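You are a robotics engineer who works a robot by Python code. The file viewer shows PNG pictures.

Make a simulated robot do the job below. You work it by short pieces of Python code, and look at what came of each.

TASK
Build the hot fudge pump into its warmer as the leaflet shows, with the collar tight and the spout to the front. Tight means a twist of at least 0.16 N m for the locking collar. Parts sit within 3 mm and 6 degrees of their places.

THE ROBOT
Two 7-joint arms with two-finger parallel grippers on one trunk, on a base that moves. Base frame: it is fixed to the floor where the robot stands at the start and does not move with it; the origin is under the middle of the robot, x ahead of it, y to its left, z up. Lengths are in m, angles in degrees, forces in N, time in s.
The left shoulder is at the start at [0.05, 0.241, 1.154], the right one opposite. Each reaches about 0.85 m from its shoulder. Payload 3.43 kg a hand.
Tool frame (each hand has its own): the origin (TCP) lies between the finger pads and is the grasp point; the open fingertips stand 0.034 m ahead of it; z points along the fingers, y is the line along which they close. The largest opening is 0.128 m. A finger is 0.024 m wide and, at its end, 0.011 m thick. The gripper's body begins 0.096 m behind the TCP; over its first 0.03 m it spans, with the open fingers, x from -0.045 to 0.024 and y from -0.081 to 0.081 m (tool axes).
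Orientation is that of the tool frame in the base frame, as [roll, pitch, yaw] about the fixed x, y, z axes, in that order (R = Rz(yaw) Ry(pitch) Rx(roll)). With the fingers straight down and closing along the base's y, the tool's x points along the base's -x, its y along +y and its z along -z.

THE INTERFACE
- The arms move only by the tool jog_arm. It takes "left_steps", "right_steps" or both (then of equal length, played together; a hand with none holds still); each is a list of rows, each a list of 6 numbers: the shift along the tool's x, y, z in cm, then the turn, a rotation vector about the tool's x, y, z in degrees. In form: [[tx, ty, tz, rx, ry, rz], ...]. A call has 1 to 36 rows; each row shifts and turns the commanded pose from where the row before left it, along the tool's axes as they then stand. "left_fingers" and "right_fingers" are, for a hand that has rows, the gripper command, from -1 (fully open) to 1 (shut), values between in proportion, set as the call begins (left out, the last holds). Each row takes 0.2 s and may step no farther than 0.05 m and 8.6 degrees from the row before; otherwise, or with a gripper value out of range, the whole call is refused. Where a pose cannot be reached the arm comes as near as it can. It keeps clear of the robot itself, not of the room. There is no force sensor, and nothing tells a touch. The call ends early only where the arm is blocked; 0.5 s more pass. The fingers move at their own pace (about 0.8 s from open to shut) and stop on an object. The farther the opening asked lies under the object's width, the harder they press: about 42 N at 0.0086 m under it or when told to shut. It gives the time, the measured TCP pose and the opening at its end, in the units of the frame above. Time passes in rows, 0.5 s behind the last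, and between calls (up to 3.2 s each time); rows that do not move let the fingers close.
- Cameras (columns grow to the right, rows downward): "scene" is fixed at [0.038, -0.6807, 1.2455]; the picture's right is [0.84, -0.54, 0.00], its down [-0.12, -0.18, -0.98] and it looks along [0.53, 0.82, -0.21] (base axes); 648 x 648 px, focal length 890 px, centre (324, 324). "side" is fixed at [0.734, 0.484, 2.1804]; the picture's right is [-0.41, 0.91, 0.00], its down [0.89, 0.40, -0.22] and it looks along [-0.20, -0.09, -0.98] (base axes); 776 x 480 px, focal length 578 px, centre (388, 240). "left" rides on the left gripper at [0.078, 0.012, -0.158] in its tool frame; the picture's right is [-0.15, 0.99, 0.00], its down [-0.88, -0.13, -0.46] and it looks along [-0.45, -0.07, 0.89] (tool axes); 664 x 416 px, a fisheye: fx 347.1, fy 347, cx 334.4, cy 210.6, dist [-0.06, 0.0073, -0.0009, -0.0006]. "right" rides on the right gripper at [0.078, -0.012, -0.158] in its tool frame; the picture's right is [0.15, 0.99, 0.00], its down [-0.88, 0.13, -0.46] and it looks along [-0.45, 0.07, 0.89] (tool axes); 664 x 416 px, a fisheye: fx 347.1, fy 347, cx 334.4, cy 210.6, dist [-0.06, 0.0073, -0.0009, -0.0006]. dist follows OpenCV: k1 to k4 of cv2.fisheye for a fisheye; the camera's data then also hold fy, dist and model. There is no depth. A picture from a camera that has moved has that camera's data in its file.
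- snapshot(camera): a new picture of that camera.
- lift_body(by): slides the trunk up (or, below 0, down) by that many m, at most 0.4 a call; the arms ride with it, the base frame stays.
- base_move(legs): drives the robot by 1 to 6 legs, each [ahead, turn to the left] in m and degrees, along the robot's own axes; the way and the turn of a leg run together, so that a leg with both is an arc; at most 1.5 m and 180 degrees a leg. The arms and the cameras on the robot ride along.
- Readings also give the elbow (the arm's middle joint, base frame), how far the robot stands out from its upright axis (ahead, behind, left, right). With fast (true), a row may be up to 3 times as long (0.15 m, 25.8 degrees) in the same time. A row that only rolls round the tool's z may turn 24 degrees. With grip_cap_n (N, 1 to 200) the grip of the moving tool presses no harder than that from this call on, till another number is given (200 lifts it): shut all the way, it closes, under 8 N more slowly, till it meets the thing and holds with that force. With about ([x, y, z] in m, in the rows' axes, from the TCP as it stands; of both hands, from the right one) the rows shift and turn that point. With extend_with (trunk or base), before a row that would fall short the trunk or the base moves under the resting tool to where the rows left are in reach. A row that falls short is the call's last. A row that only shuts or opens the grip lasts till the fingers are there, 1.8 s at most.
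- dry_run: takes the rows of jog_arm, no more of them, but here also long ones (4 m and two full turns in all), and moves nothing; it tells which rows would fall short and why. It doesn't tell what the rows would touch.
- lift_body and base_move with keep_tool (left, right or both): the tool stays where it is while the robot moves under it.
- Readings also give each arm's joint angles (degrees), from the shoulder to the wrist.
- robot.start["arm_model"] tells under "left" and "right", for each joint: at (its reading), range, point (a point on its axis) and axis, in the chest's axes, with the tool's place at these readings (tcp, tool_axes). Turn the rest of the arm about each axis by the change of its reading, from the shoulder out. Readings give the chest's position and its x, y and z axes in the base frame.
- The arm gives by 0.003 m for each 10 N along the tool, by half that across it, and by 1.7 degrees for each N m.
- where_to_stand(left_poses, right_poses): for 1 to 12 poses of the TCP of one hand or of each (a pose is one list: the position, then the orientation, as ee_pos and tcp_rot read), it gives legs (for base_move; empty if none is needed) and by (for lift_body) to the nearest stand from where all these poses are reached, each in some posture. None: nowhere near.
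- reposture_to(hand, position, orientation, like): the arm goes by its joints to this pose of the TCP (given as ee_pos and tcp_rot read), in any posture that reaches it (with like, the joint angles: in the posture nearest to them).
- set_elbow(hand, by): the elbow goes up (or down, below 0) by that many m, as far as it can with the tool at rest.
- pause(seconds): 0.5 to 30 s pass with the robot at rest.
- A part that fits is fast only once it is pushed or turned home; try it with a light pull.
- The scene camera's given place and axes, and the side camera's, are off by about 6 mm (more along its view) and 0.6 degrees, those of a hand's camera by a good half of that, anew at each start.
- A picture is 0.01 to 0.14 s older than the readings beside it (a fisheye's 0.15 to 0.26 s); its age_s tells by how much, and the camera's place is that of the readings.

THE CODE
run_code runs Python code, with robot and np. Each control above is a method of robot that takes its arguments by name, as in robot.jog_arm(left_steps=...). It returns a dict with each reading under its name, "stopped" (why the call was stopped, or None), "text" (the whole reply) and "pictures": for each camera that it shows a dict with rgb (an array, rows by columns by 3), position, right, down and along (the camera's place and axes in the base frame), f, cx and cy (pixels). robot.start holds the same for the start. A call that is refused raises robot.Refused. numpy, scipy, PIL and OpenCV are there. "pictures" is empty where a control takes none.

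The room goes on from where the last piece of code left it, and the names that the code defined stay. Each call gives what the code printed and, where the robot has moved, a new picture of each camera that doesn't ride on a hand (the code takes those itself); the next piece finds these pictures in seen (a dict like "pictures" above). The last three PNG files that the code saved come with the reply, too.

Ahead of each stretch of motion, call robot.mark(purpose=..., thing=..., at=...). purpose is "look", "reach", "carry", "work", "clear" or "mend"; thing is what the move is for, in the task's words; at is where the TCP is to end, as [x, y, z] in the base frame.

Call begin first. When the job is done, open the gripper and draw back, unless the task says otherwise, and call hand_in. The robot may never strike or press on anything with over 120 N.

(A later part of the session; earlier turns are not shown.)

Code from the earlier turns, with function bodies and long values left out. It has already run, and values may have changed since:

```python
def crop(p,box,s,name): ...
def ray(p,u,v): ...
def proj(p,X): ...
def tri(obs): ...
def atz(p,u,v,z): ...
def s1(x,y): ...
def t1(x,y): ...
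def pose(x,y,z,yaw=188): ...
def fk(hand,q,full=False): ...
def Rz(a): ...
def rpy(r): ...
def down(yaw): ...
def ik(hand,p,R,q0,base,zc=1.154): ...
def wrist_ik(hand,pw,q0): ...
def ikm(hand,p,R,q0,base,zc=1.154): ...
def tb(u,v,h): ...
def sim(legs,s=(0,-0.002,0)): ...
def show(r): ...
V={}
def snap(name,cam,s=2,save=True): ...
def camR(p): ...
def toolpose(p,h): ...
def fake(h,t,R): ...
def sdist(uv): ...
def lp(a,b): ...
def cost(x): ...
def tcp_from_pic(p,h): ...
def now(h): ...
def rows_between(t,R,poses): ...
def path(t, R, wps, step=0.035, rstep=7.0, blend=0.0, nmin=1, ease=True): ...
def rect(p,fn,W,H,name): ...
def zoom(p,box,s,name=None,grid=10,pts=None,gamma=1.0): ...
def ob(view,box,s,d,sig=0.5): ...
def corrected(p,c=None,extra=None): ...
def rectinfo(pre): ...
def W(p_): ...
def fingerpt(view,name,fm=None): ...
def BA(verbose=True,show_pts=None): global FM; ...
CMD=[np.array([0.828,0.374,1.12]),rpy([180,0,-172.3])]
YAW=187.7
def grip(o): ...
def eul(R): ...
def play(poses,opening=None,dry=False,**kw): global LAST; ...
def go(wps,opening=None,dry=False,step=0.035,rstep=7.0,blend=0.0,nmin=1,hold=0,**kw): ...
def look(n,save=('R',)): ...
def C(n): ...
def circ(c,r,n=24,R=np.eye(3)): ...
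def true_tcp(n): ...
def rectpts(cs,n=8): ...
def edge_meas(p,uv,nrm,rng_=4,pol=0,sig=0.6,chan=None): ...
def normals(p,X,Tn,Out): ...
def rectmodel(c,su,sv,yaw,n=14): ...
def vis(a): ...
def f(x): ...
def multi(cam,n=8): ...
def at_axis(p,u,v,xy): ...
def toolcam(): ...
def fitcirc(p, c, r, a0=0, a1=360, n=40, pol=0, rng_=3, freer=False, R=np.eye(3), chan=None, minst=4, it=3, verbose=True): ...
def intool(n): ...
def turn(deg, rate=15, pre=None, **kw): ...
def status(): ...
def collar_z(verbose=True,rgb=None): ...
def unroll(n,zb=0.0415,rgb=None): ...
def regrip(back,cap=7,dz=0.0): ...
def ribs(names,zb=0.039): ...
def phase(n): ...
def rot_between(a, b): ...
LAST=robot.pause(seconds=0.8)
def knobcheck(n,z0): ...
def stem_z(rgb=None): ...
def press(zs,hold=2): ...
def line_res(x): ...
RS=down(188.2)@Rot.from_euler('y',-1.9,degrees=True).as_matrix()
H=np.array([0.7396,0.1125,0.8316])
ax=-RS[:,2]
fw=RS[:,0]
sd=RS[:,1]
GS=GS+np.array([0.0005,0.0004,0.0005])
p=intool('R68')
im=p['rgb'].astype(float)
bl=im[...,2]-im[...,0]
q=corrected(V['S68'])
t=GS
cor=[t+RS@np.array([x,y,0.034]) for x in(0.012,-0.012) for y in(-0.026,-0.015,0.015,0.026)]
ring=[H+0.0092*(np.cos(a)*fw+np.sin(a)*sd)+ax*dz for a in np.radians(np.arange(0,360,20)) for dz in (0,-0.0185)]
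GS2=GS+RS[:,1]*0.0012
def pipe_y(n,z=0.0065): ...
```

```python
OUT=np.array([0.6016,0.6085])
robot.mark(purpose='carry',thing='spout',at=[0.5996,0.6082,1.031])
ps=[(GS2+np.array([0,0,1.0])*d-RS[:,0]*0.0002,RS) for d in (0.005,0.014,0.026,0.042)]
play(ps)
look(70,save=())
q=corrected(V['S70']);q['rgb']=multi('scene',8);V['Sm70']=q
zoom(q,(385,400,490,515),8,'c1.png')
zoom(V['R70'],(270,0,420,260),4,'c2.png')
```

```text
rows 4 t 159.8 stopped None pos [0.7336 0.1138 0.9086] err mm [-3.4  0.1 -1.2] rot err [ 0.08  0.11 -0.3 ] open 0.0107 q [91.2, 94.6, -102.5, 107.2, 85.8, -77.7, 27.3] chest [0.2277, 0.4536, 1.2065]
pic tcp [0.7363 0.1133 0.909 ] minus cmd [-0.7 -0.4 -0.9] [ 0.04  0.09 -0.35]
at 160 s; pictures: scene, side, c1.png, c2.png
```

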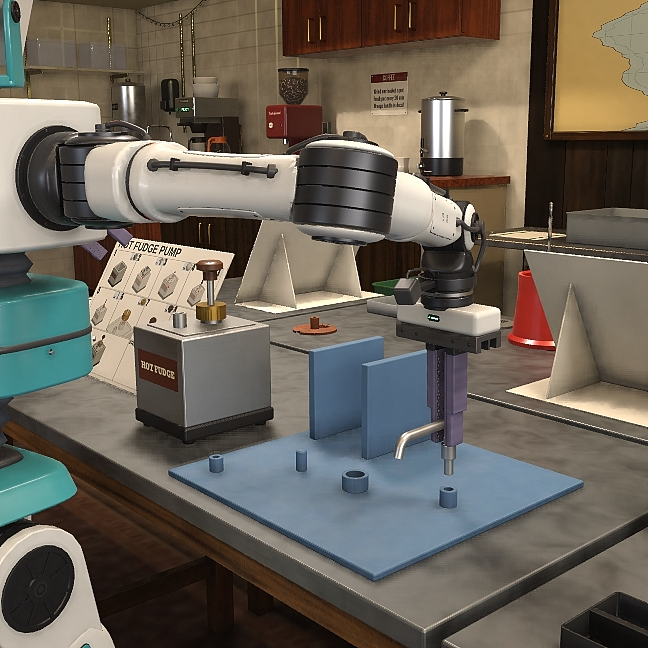

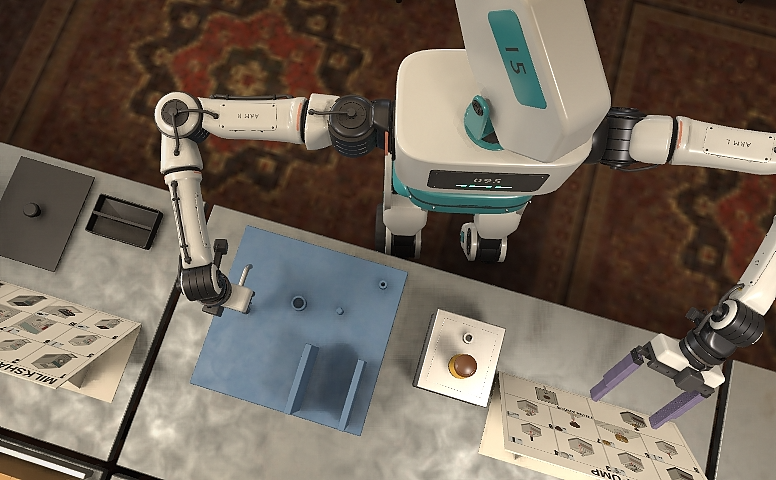

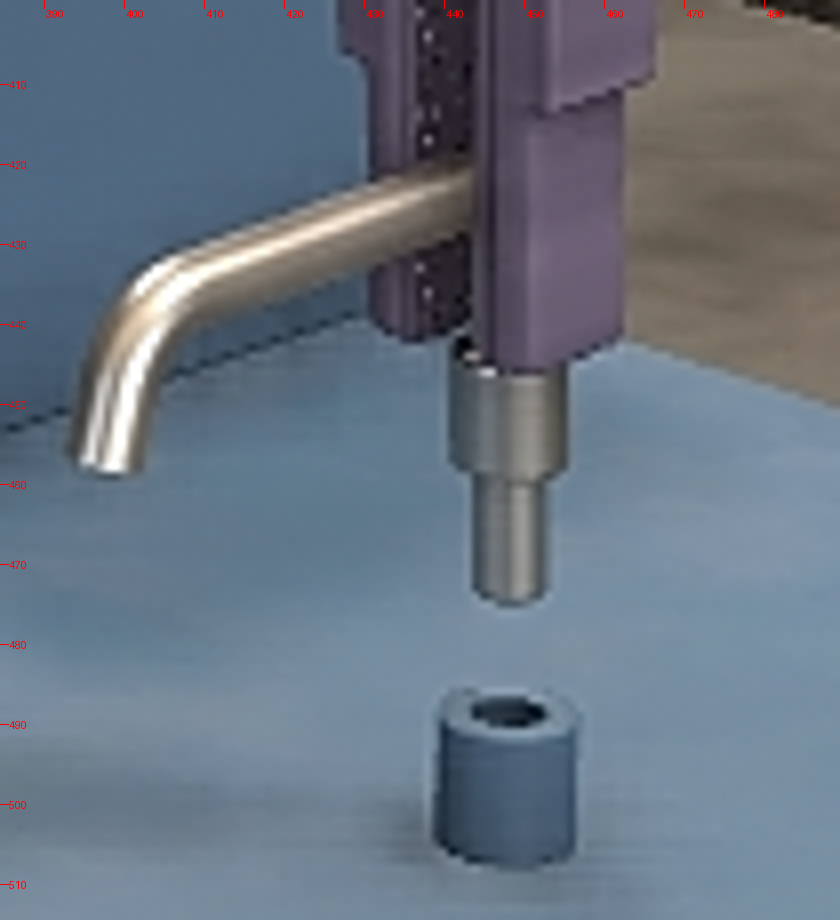

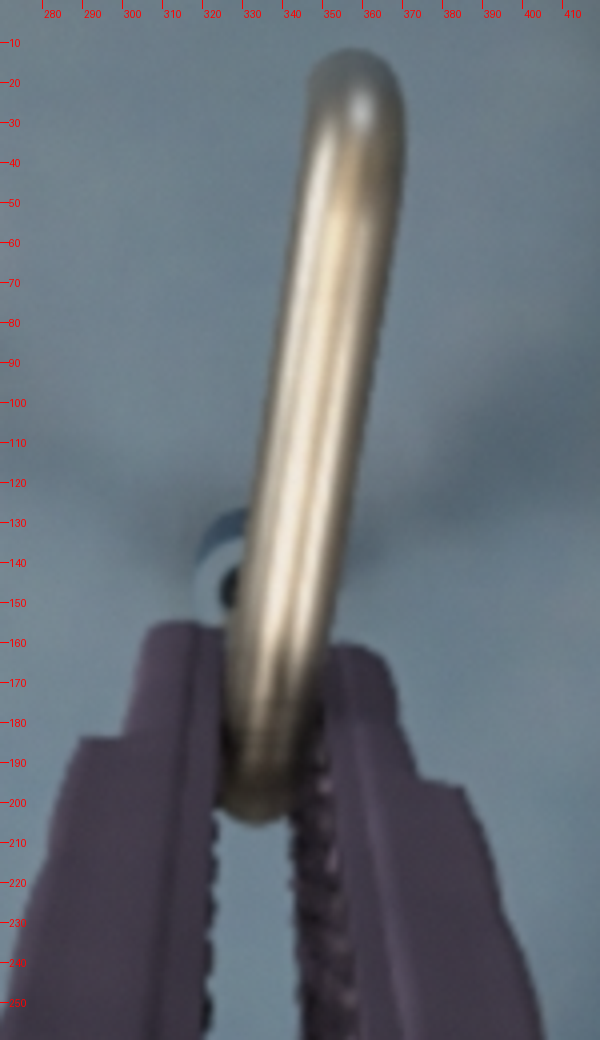

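```python
q=V['Sm70']
print(at_axis(q,448.2,473.3,(0.7405,0.1135)),at_axis(q,448,456.9,(0.740,0.1135)))
RD=down(YAW)
P0=np.r_[OUT+RD[:2,0]*0.003,1.063];print(P0)
wp=[((0.715,0.17,1.03),RD),((0.62,0.45,1.095),RD),((P0[0],P0[1],1.095),RD),(P0,RD)]
go(wp,blend=0.03,dry=True)
go(wp,blend=0.03,hold=2)
look(71,save=())
q=corrected(V['S71']);q['rgb']=multi('scene',8);V['Sm71']=q
zoom(q,(120,240,240,345),8,'c1.png')
l=corrected(V['L71']);l['rgb']=multi('left',6);V['Lm71']=l
zoom(l,(0,40,120,170),7,'c2.png')
zoom(V['R71'],(270,0,420,260),4,'c3.png')
```

```text
[0.7406 0.1135 0.8326] [0.7398 0.1137 0.8546]
[0.5986 0.6081 1.063 ]
19 every row is in reach
rows 21 t 164.1 stopped None pos [0.5985 0.6089 1.063 ] err mm [-0.1  0.8  0. ] rot err [ 0.21 -0.07  0.2 ] open 0.0107 q [104.6, 13.1, -90.0, 95.8, 104.4, -91.7, 97.2] chest [0.2276, 0.4537, 1.2065]
pic tcp [0.5986 0.6077 1.0631] minus cmd [-0.  -0.4  0.1] [ 0.16 -0.11  0.09]
at 164 s; pictures: scene, side, c1.png, c2.png, c3.png
```

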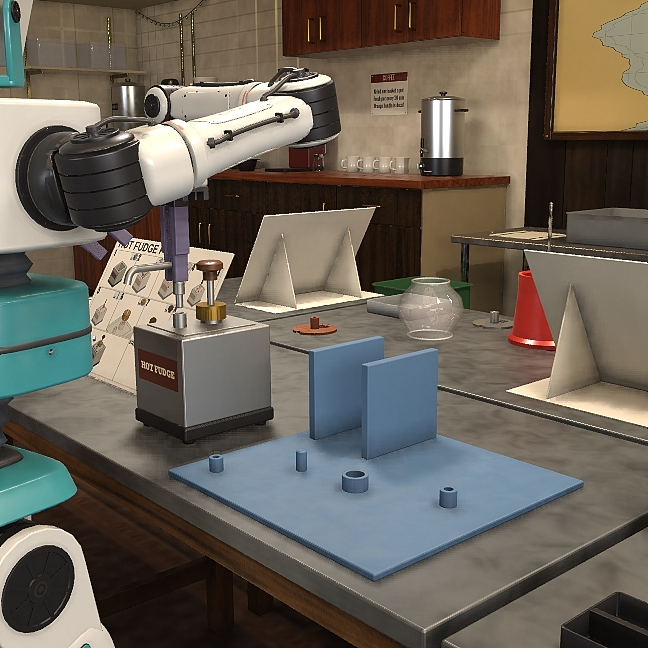

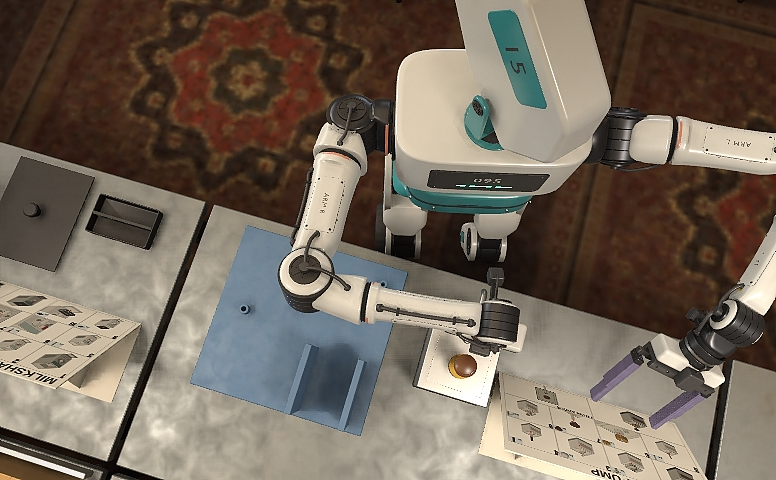

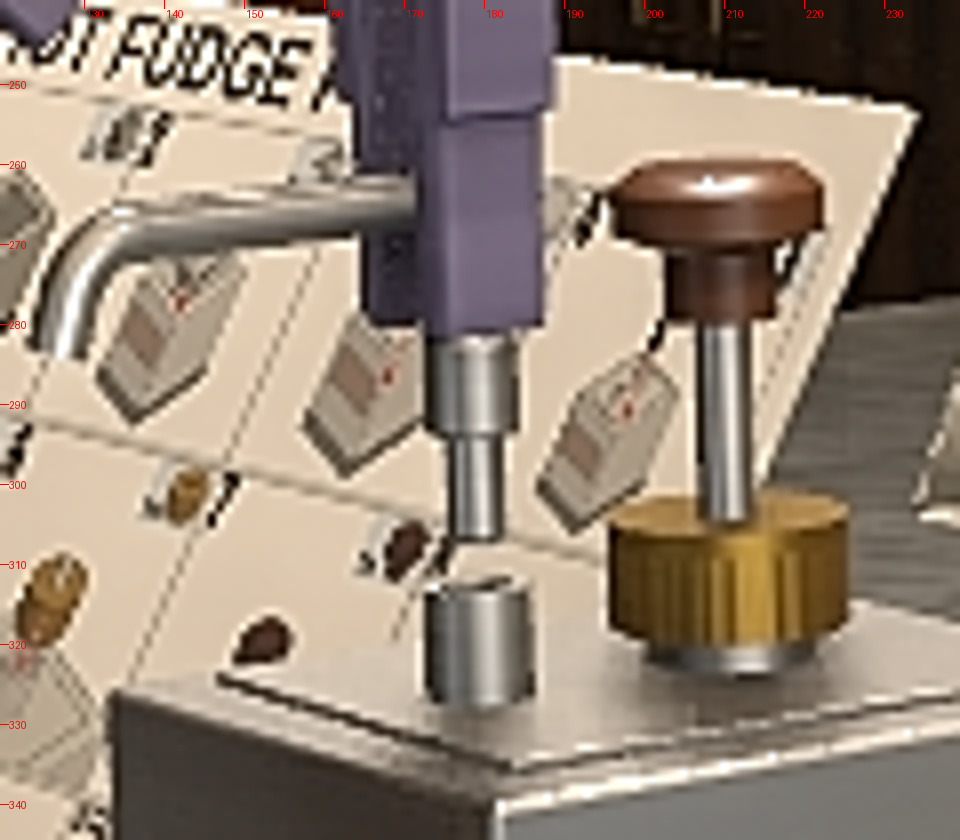

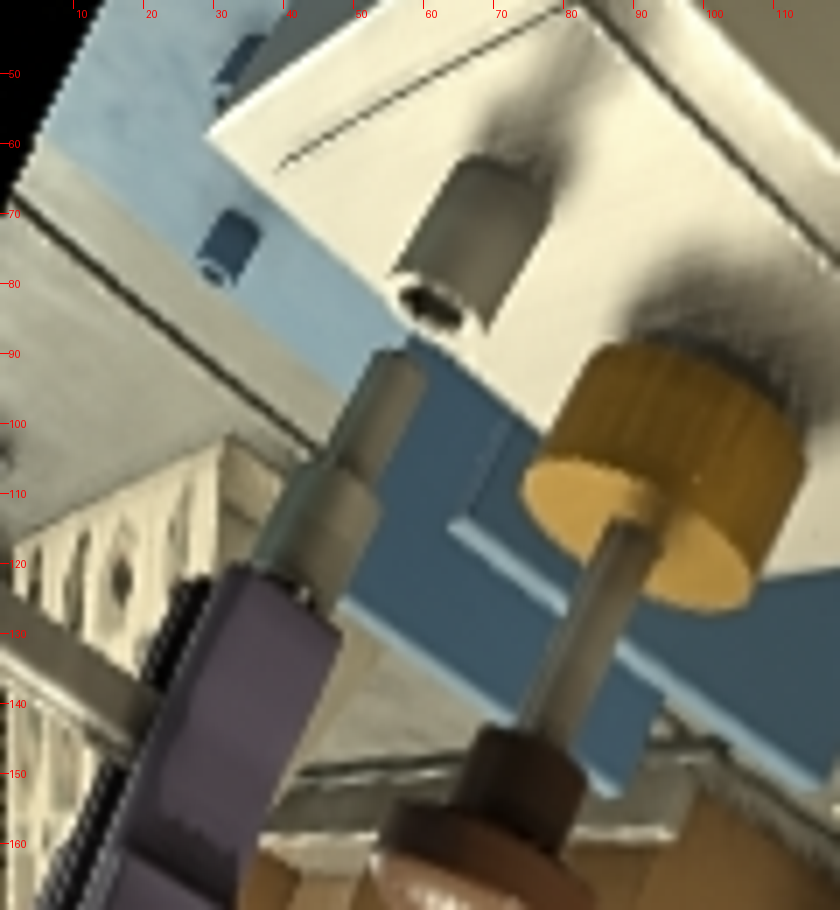

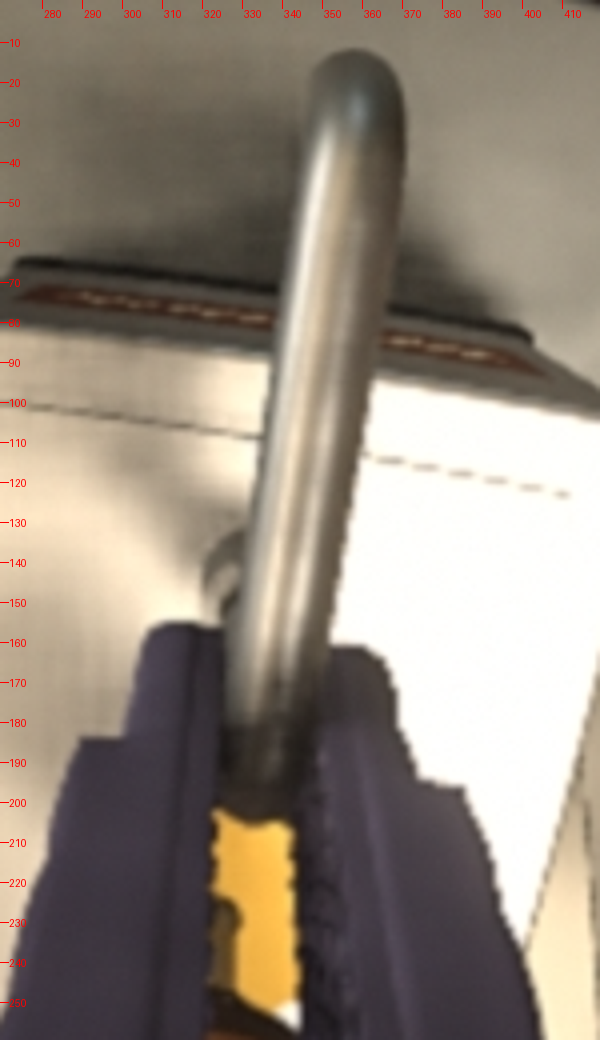

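```python
def cyl_off(p,xy,r,z0,z1,n=8,rng_=2.5,chan=None):
    d=np.array(xy)-p['position'][:2];d/=np.linalg.norm(d);rt=np.array([d[1],-d[0],0])
    zs=np.linspace(z0,z1,n);res=[]
    for sg in(-1,1):
        X=np.c_[np.tile(xy,(n,1)),zs]+sg*r*rt
        uv,nn=normals(p,X,np.tile([0,0,1.],(n,1)),np.tile(sg*rt,(n,1)))
        dd,st=edge_meas(p,uv,nn,rng_,0,chan=chan)
        sc=((proj(p,X+sg*rt*1e-3)-uv)*nn).sum(1)
        res.append((np.median(dd/sc),np.std(dd/sc),np.median(st)))
    print('  off right mm %.2f  r %.2f  sd %.2f %.2f st %.0f %.0f'%((res[1][0]-res[0][0])/2,r*1000+(res[1][0]+res[0][0])/2,res[0][1],res[1][1],res[0][2],res[1][2]),'right',rt[:2].round(2))
    return (res[1][0]-res[0][0])/2,rt[:2]
def align(q,l,ztcp):
    o={}
    for nm,p in(('scene',q),('left',l)):
        print(nm)
        a,rt=cyl_off(p,OUT,0.011,0.960,0.974)
        b,_=cyl_off(p,OUT,0.0057,max(ztcp-0.074,0.981),ztcp-0.059)
        h,_=cyl_off(p,OUT,0.0092,ztcp-0.052,ztcp-0.040)
        o[nm]=(b-a,h-a,rt)
    A=np.array([o['scene'][2],o['left'][2]])
    print('spigot - outlet xy mm',np.linalg.solve(A,[o['scene'][0],o['left'][0]]).round(2),'hub',np.linalg.solve(A,[o['scene'][1],o['left'][1]]).round(2))
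    return o
align(V['Sm71'],V['Lm71'],1.063)
# hand camera: outlet's left edge
pts=[[*(OUT+0.011*np.array([np.cos(a),np.sin(a)])),0.9765] for a in np.radians(np.arange(0,360,15))]
zoom(V['R71'],(305,120,365,175),14,'c1.png',pts=proj(C('R71'),np.array(pts)))
pl=[[*(OUT+r*np.array([np.cos(a),np.sin(a)])),z] for a in np.radians(np.arange(0,360,30)) for r,z in((0.011,0.9765),(0.011,0.953),(0.0057,0.9863),(0.0092,1.0083))]
zoom(V['Lm71'],(25,55,90,130),12,'c2.png',pts=proj(V['Lm71'],np.array(pl)))
```

```text
scene
  off right mm -0.56  r 10.92  sd 0.15 0.14 st 90 59 right [ 0.91 -0.41]
  off right mm -0.08  r 5.78  sd 0.11 0.08 st 71 70 right [ 0.91 -0.41]
  off right mm -0.08  r 9.44  sd 0.11 0.08 st 68 75 right [ 0.91 -0.41]
left
  off right mm 1.16  r 10.94  sd 0.19 1.48 st 66 69 right [-0.9  -0.44]
  off right mm 0.90  r 6.00  sd 1.22 0.06 st 6 40 right [-0.9  -0.44]
  off right mm 0.63  r 9.43  sd 0.35 0.24 st 9 19 right [-0.9  -0.44]
spigot - outlet xy mm [ 0.41 -0.25] hub [0.56 0.08]
at 164 s; pictures: c1.png, c2.png
```

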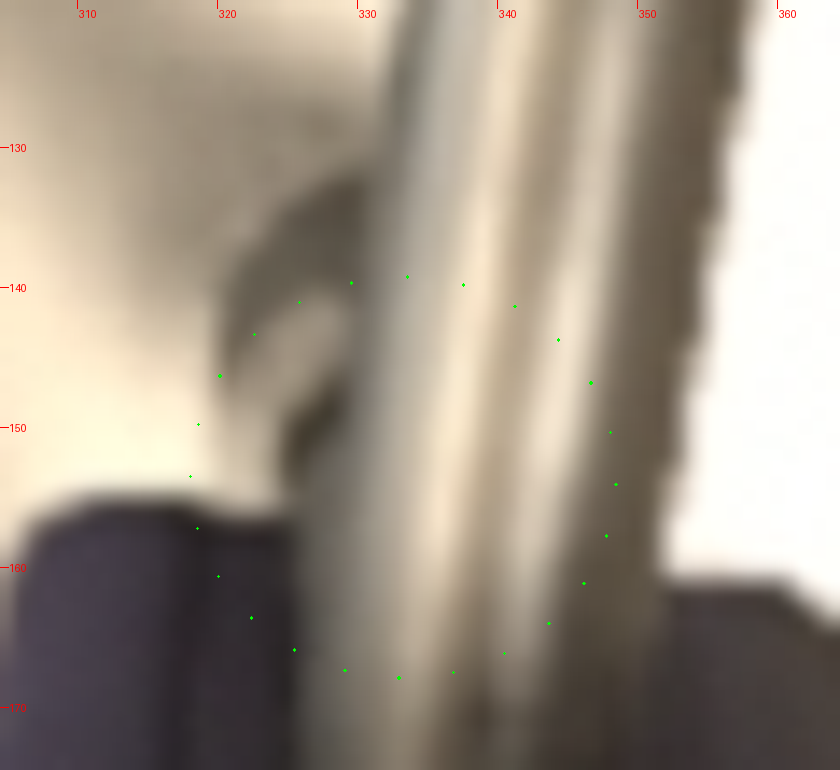

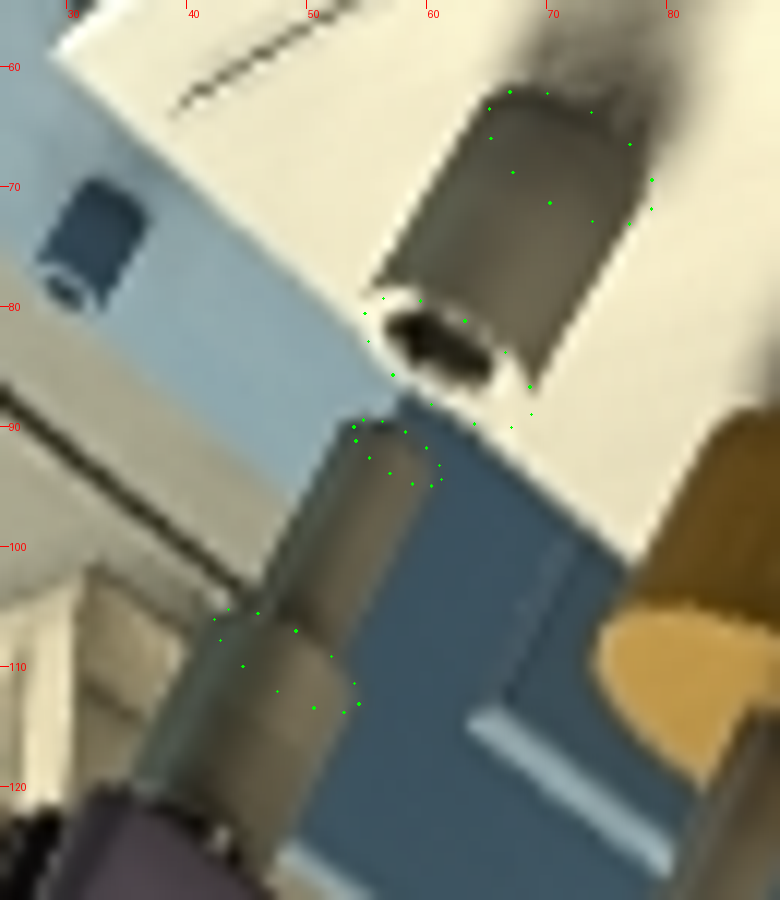

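```python
robot.mark(purpose='work',thing='spout',at=[0.5982,0.6086,1.031])
cs=np.array([0.5982,0.6086])
def hub_z():
    q=corrected(V['S0']);q['rgb']=multi('scene',4);V['Sq']=q
    return q
def press2(zs,hold=2):
    play([(np.array([cs[0],cs[1],z]),CMD[1]) for z in list(zs)+[zs[-1]]*hold])
    tz=(LAST['right_ee_pos'][2]+now('right')[0][2])/2
    print('cmd %.4f tcp %.4f give mm %.1f'%(CMD[0][2],tz,(tz-CMD[0][2])*1000))
press2([1.058,1.054,1.050,1.046],hold=1)
look(72,save=())
zoom(hub_z(),(120,250,240,345),8,'c1.png')
zoom(V['L72'],(0,40,120,170),7,'c2.png')
pipe_y('R72')
```

```text
rows 5 t 165.2 stopped None pos [0.5976 0.609  1.0458] err mm [-0.6  0.4 -0.2] rot err [ 0.21 -0.07  0.2 ] open 0.0107 q [103.0, 13.1, -91.1, 96.7, 102.7, -90.2, 97.7] chest [0.2277, 0.4536, 1.2065]
cmd 1.0460 tcp 1.0447 give mm -1.3
pic tcp [0.5981 0.609  1.0437] minus cmd [-0.1  0.4 -2.3] [ 0.17 -0.01  0.09]
60 333.82 6.4 [ 67.8 -10.    6.5]
75 379.0 0.2 [64.2 11.4  6.5]
90 331.81 11.3 [53.6 -8.8  6.5]
105 369.47 14.6 [49.2  9.5  6.5]
120 367.43 6.7 [41.8  9.8  6.5]
135 370.05 15.5 [34.7 12.3  6.5]
at 165 s; pictures: scene, side, c1.png, c2.png
```

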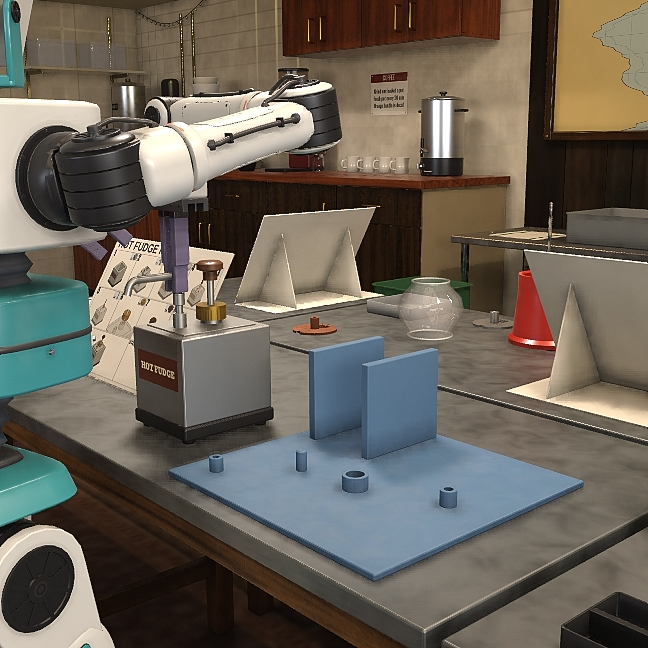

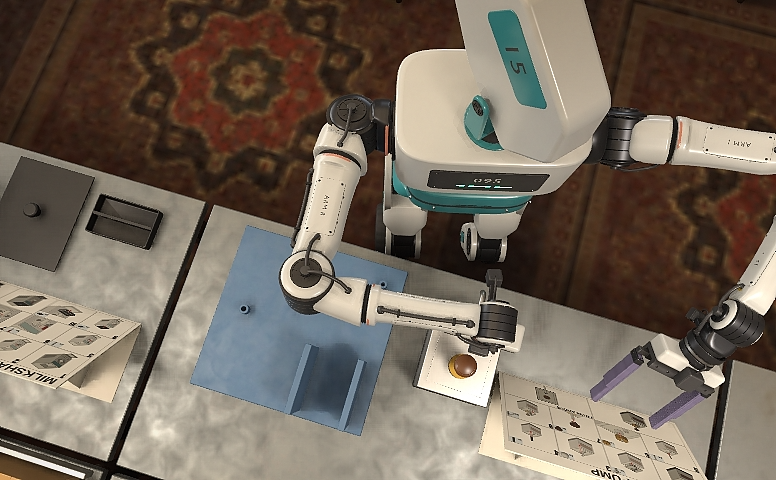

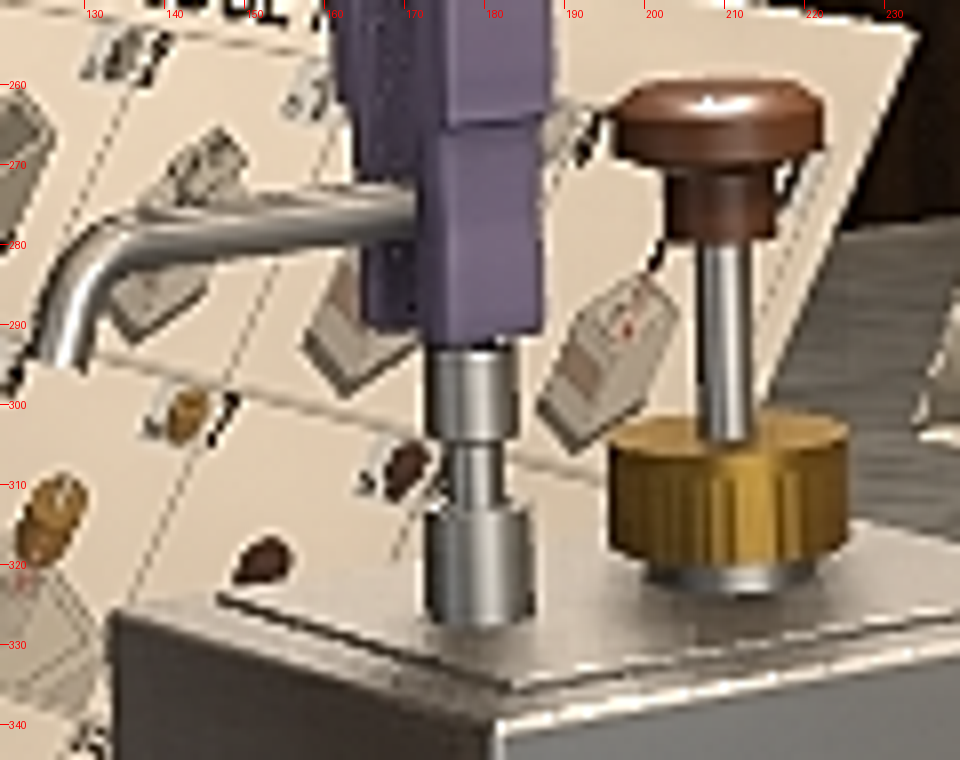

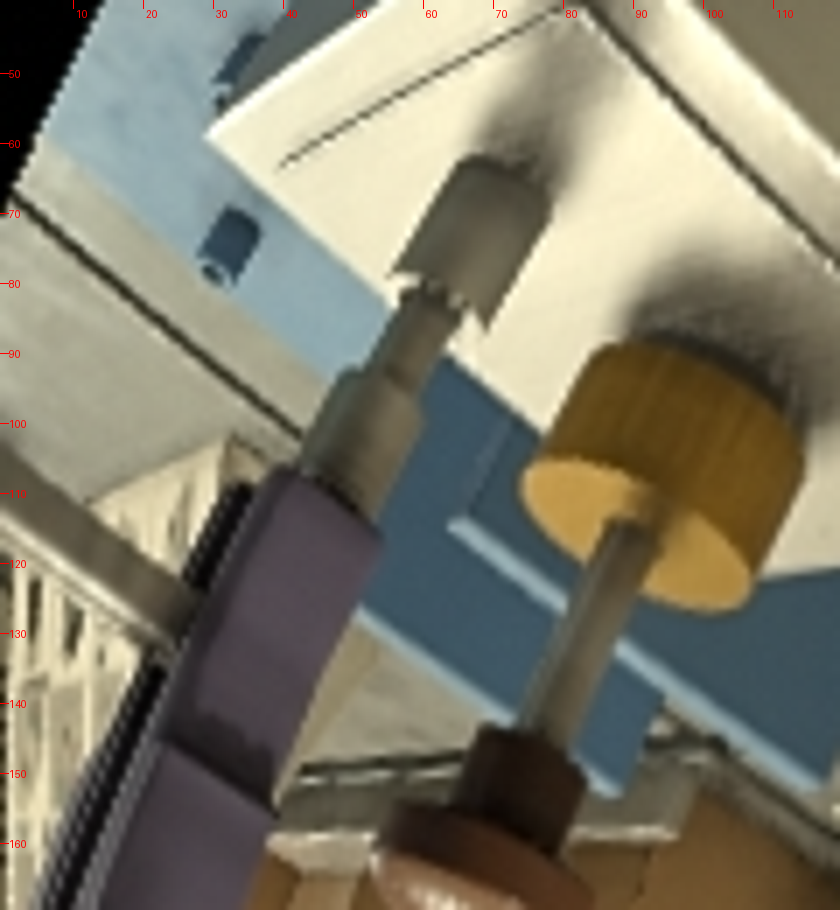

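```python
press2([1.041,1.036,1.032,1.029,1.026],hold=1)
look(73,save=())
zoom(hub_z(),(120,250,240,345),8,'c1.png')
zoom(V['L73'],(0,40,120,170),7,'c2.png')
```

```text
rows 6 t 166.5 stopped None pos [0.5983 0.6091 1.0327] err mm [0.1 0.5 6.7] rot err [-0.   0.  -0.2] open 0.0107 q [102.7, 13.0, -93.1, 96.9, 102.2, -88.2, 98.0] chest [0.2255, 0.4539, 1.2049]
cmd 1.0260 tcp 1.0319 give mm 5.9
pic tcp [0.5984 0.6102 1.0311] minus cmd [0.2 1.6 5.1] [ 0.14 -0.05 -0.26]
at 167 s; pictures: scene, side, c1.png, c2.png
```

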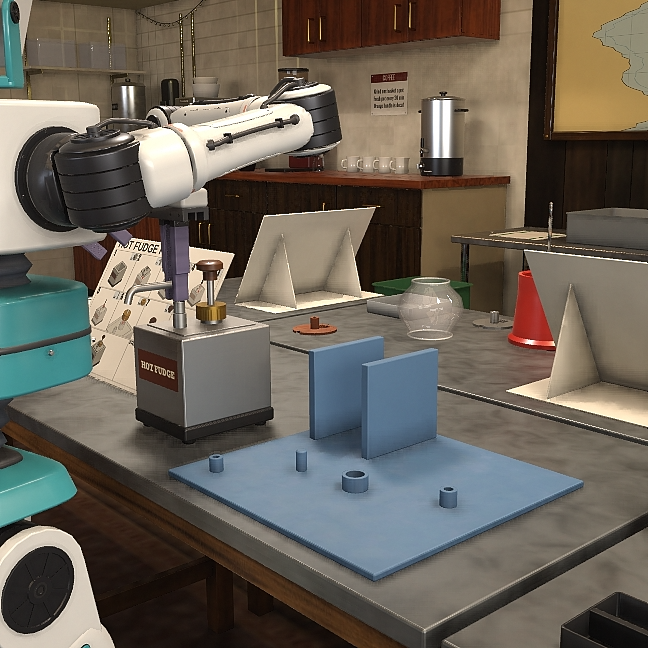

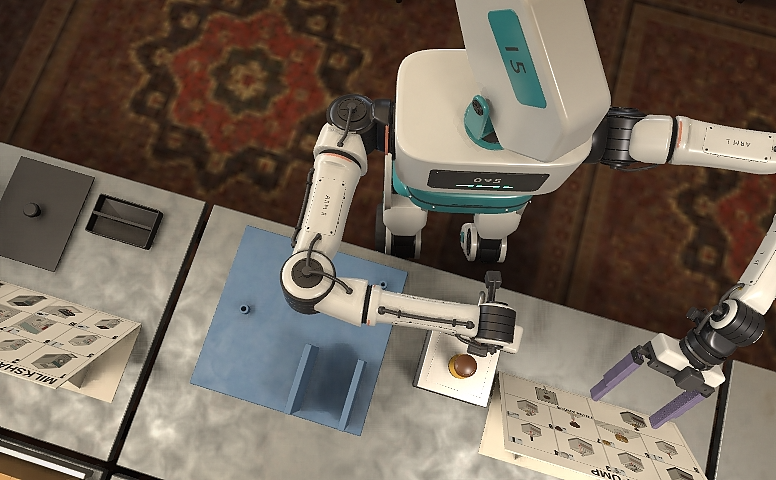

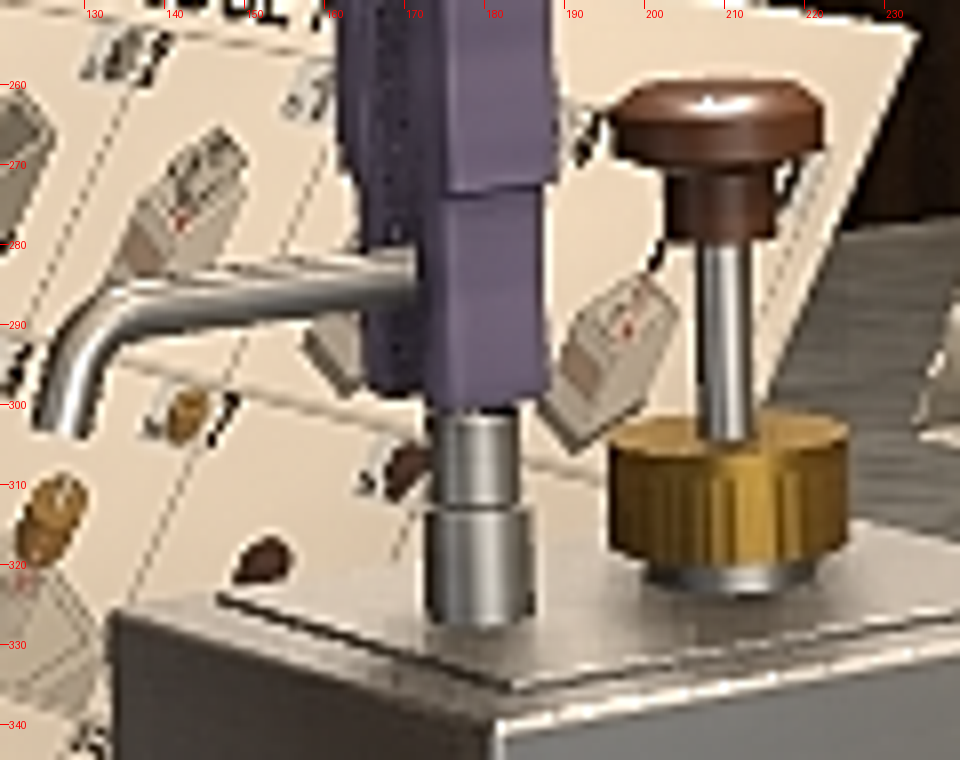

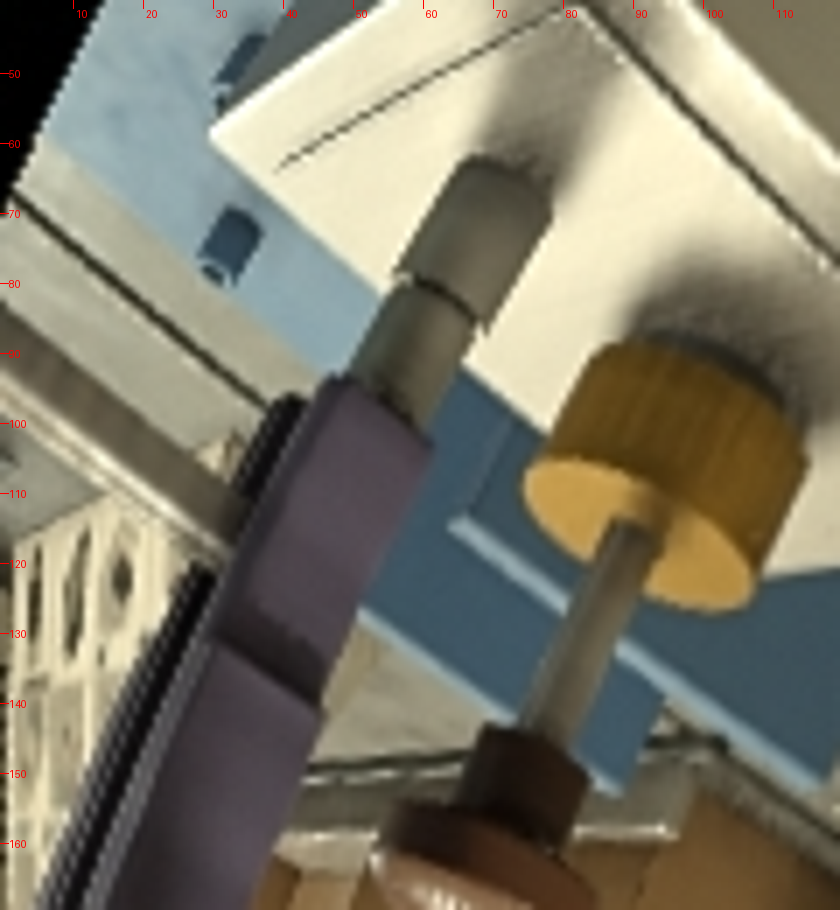

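```python
def pipe_z():
    q=V['Sq'];g=q['rgb'].astype(float).mean(2)
    out=[]
    for u in (140,145,150,155):
        v0=int(round(291.5-(u-140)*0.135));pr=g[v0-4:v0+5,u-1:u+2].mean(1);dd=np.diff(pr);i=np.argmax(dd);w=np.maximum(dd[max(0,i-1):i+2],0)
        out.append(v0-4+0.5+np.sum(np.arange(max(0,i-1),max(0,i-1)+len(w))*w)/w.sum())
    print('pipe lower edge v',np.round(out,2),'mean',np.mean(out).round(2)); print('joint',g[308:317,177:182].mean(1).round(0))
pipe_z()
press2([1.022,1.019],hold=2)
look(74,save=())
zoom(hub_z(),(120,250,240,345),8,'c1.png');pipe_z()
zoom(V['L74'],(0,40,120,170),7,'c2.png')
```

```text
pipe lower edge v [291.5  290.93 290.5  289.5 ] mean 290.61
joint [151. 151. 151. 150. 163.  79. 171. 154. 153.]
rows 4 t 167.4 stopped None pos [0.5982 0.6091 1.0327] err mm [ 0.   0.5 13.7] rot err [-0.   0.  -0.2] open 0.0107 q [102.6, 12.9, -93.0, 96.6, 102.2, -88.3, 97.8] chest [0.2253, 0.4517, 1.2063]
cmd 1.0190 tcp 1.0319 give mm 12.9
pic tcp [0.5984 0.6102 1.031 ] minus cmd [ 0.2  1.6 12. ] [ 0.14 -0.05 -0.26]
pipe lower edge v [291.5  290.93 290.5  289.5 ] mean 290.61
joint [152. 151. 151. 151. 162.  79. 170. 154. 152.]
at 167 s; pictures: scene, side, c1.png, c2.png
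```

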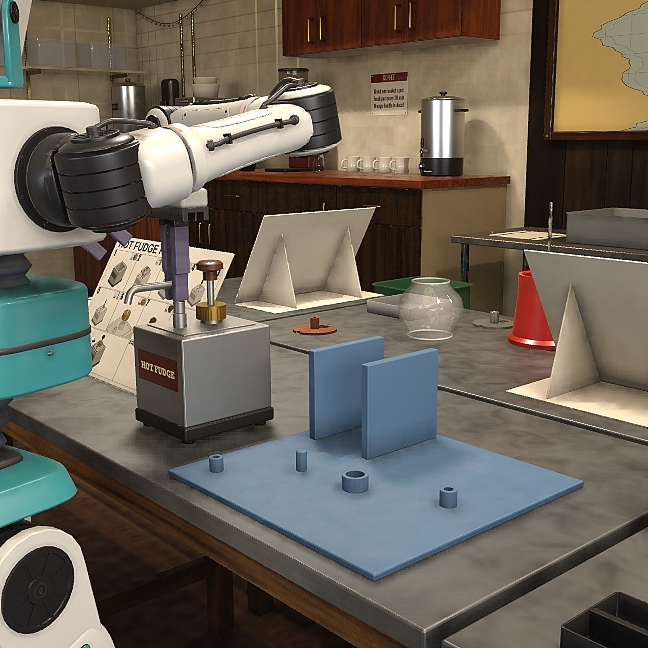

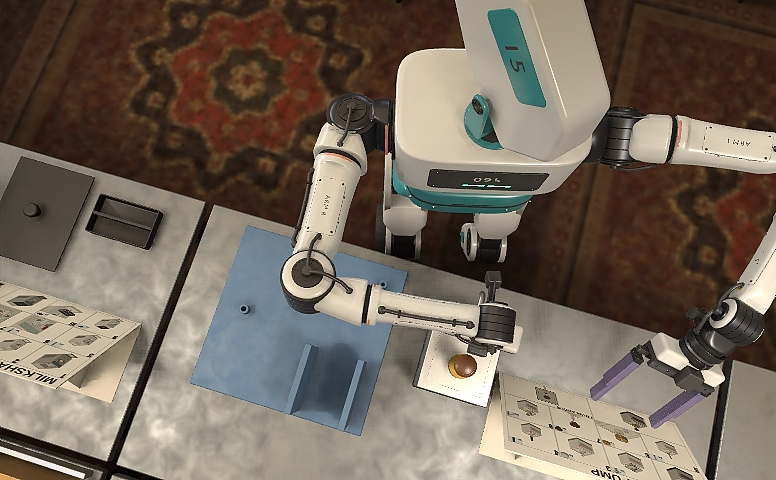

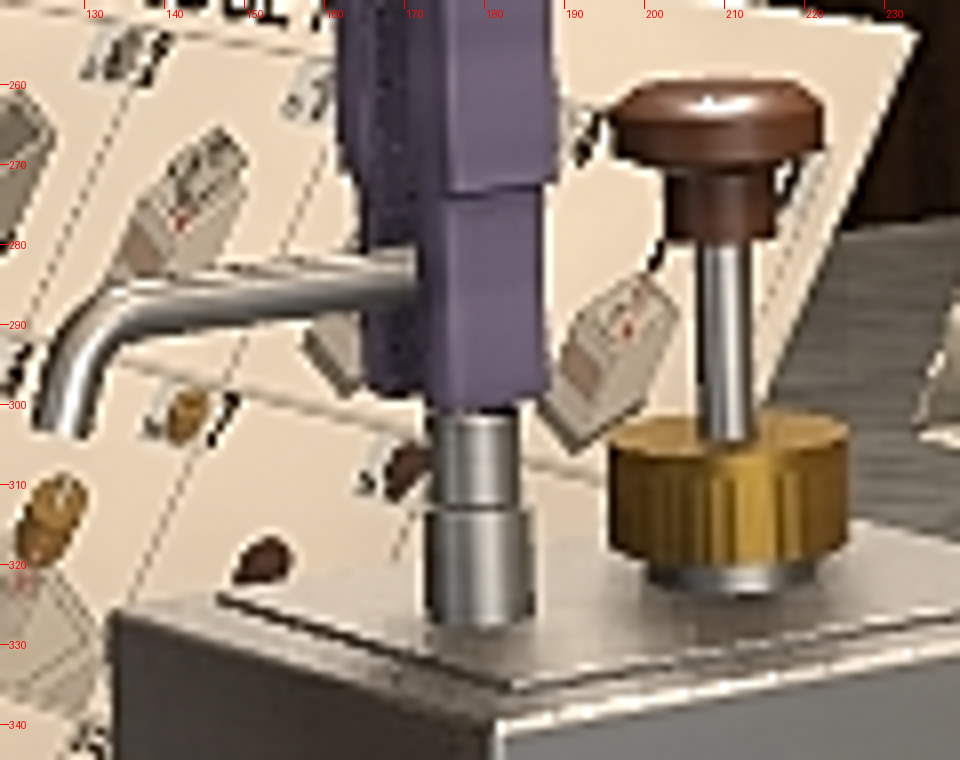

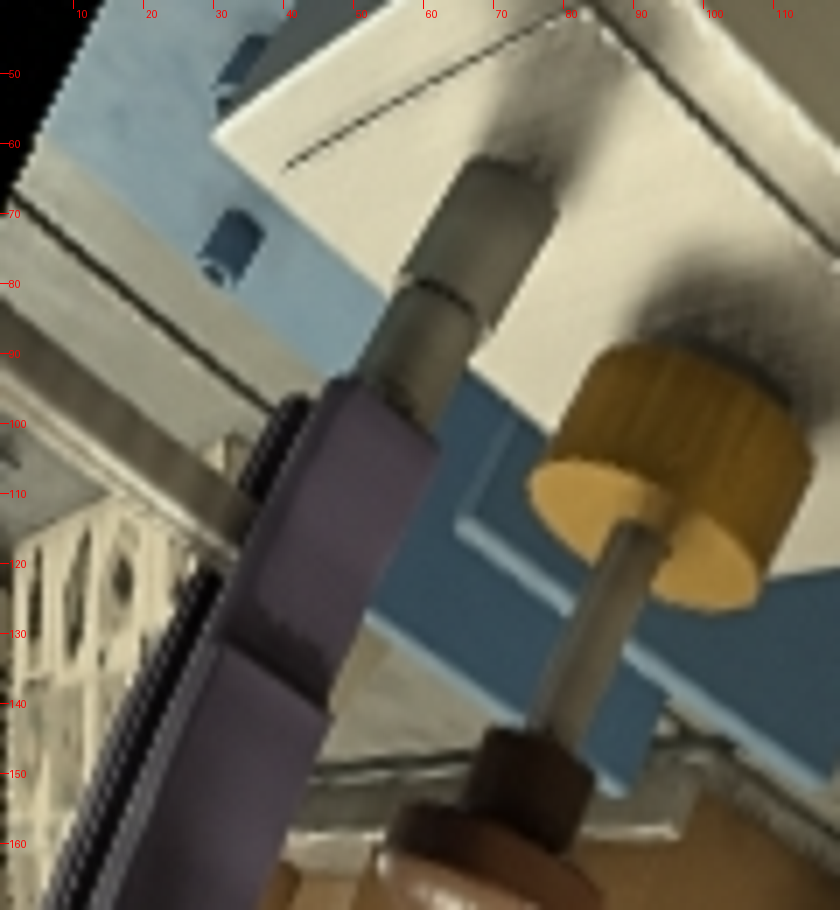

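```python
press2([1.027,1.032,1.034],hold=1)
look(75,save=())
zoom(hub_z(),(120,250,280,345),6,'c1.png');pipe_z();collar_z()
zoom(V['L75'],(0,20,140,170),6,'c2.png')
```

```text
rows 4 t 168.3 stopped None pos [0.5983 0.6088 1.0323] err mm [ 0.1  0.2 -1.7] rot err [ 0.06  0.31 -0.1 ] open 0.0107 q [102.6, 13.1, -92.7, 96.8, 102.4, -88.6, 97.7] chest [0.2254, 0.4537, 1.2041]
cmd 1.0340 tcp 1.0320 give mm -2.0
pic tcp [0.599  0.6089 1.0318] minus cmd [ 0.8  0.3 -2.2] [-0.01  0.34 -0.13]
pipe lower edge v [291.1  290.5  289.68 289.35] mean 290.16
joint [152. 153. 154. 152. 158.  82. 170. 155. 152.]
collar bottom z 0.9618 n 23 sd 3.65
at 168 s; pictures: scene, side, c1.png, c2.png
```

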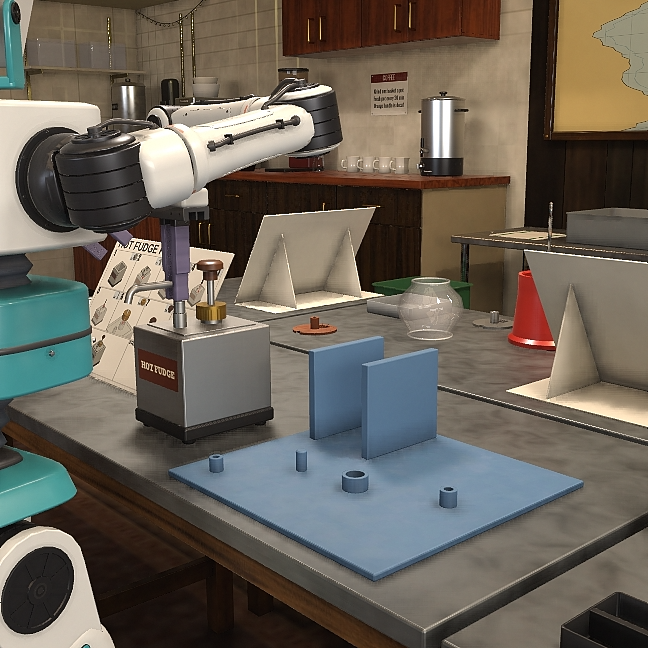

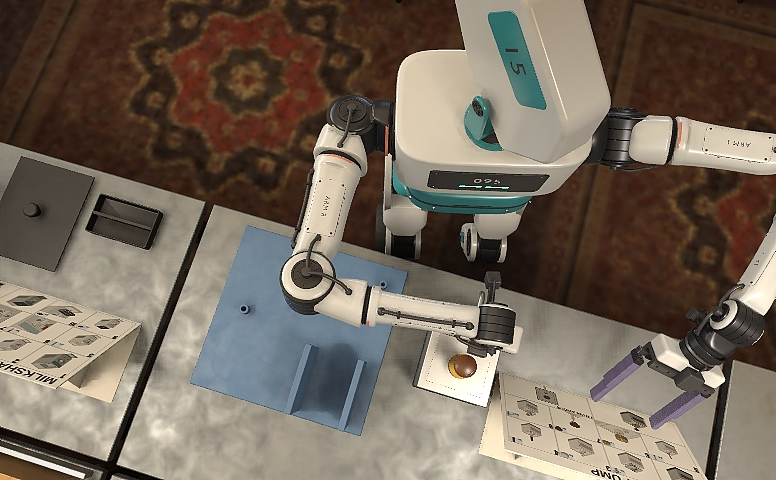

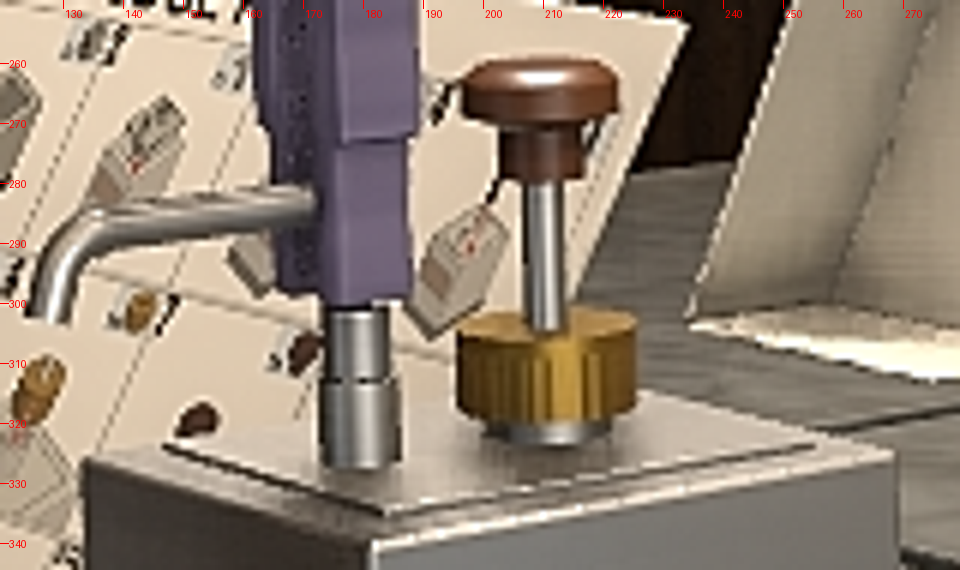

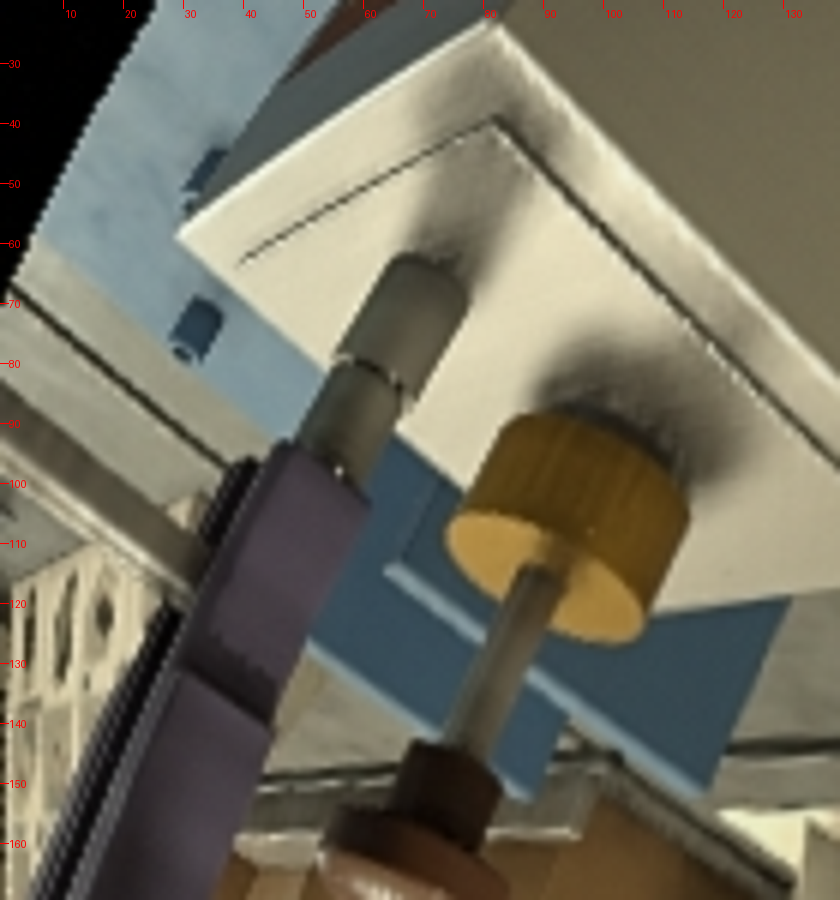

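```python
robot.mark(purpose='clear',thing='spout',at=[0.585,0.46,1.15])
play([(np.array([cs[0],cs[1],1.031]),CMD[1])])
play([(CMD[0].copy(),CMD[1].copy())],opening=0.05)
wp=[((cs[0],cs[1],1.125),YAW),((0.585,0.46,1.15),YAW)]
go(wp,blend=0.02,dry=True)
go(wp,blend=0.02,hold=2)
look(76,save=())
q=hub_z();zoom(q,(110,240,290,450),4.5,'c1.png');pipe_z();collar_z()
t=corrected(V['T76']);t['rgb']=multi('side',8);V['Tm76']=t
zoom(t,(405,275,515,415),6.5,'c2.png')
zoom(V['L76'],(0,0,200,210),4.2,'c3.png')
```

```text
rows 1 t 168.7 stopped None pos [0.5981 0.6077 1.0313] err mm [-0.1 -0.9  0.3] rot err [ 0.21 -0.07 -0.1 ] open 0.0107 q [102.6, 13.1, -92.8, 97.0, 102.1, -88.5, 98.0] chest [0.2253, 0.4537, 1.2045]
rows 1 t 169.5 stopped None pos [0.5975 0.6075 1.031 ] err mm [-0.7 -1.1  0. ] rot err [ 0.21 -0.07 -0.2 ] open 0.0499 q [102.5, 13.3, -92.9, 97.3, 102.0, -88.4, 98.0] chest [0.2253, 0.4535, 1.2044]
9 every row is in reach
rows 11 t 171.8 stopped None pos [0.5842 0.4597 1.1483] err mm [-0.8 -0.3 -1.7] rot err [ 0.31 -0.06 -0.1 ] open 0.0499 q [113.9, 38.1, -80.7, 116.9, 118.0, -101.7, 97.8] chest [0.2261, 0.4539, 1.2072]
pic tcp [0.5846 0.4607 1.1494] minus cmd [-0.4  0.7 -0.6] [ 0.22 -0.03 -0.08]
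pipe lower edge v [291.52 291.02 290.5  289.61] mean 290.66
joint [155. 156. 155. 155. 166.  80. 174. 155. 153.]
collar bottom z 0.9613 n 22 sd 0.66
at 172 s; pictures: scene, side, c1.png, c2.png, c3.png
```

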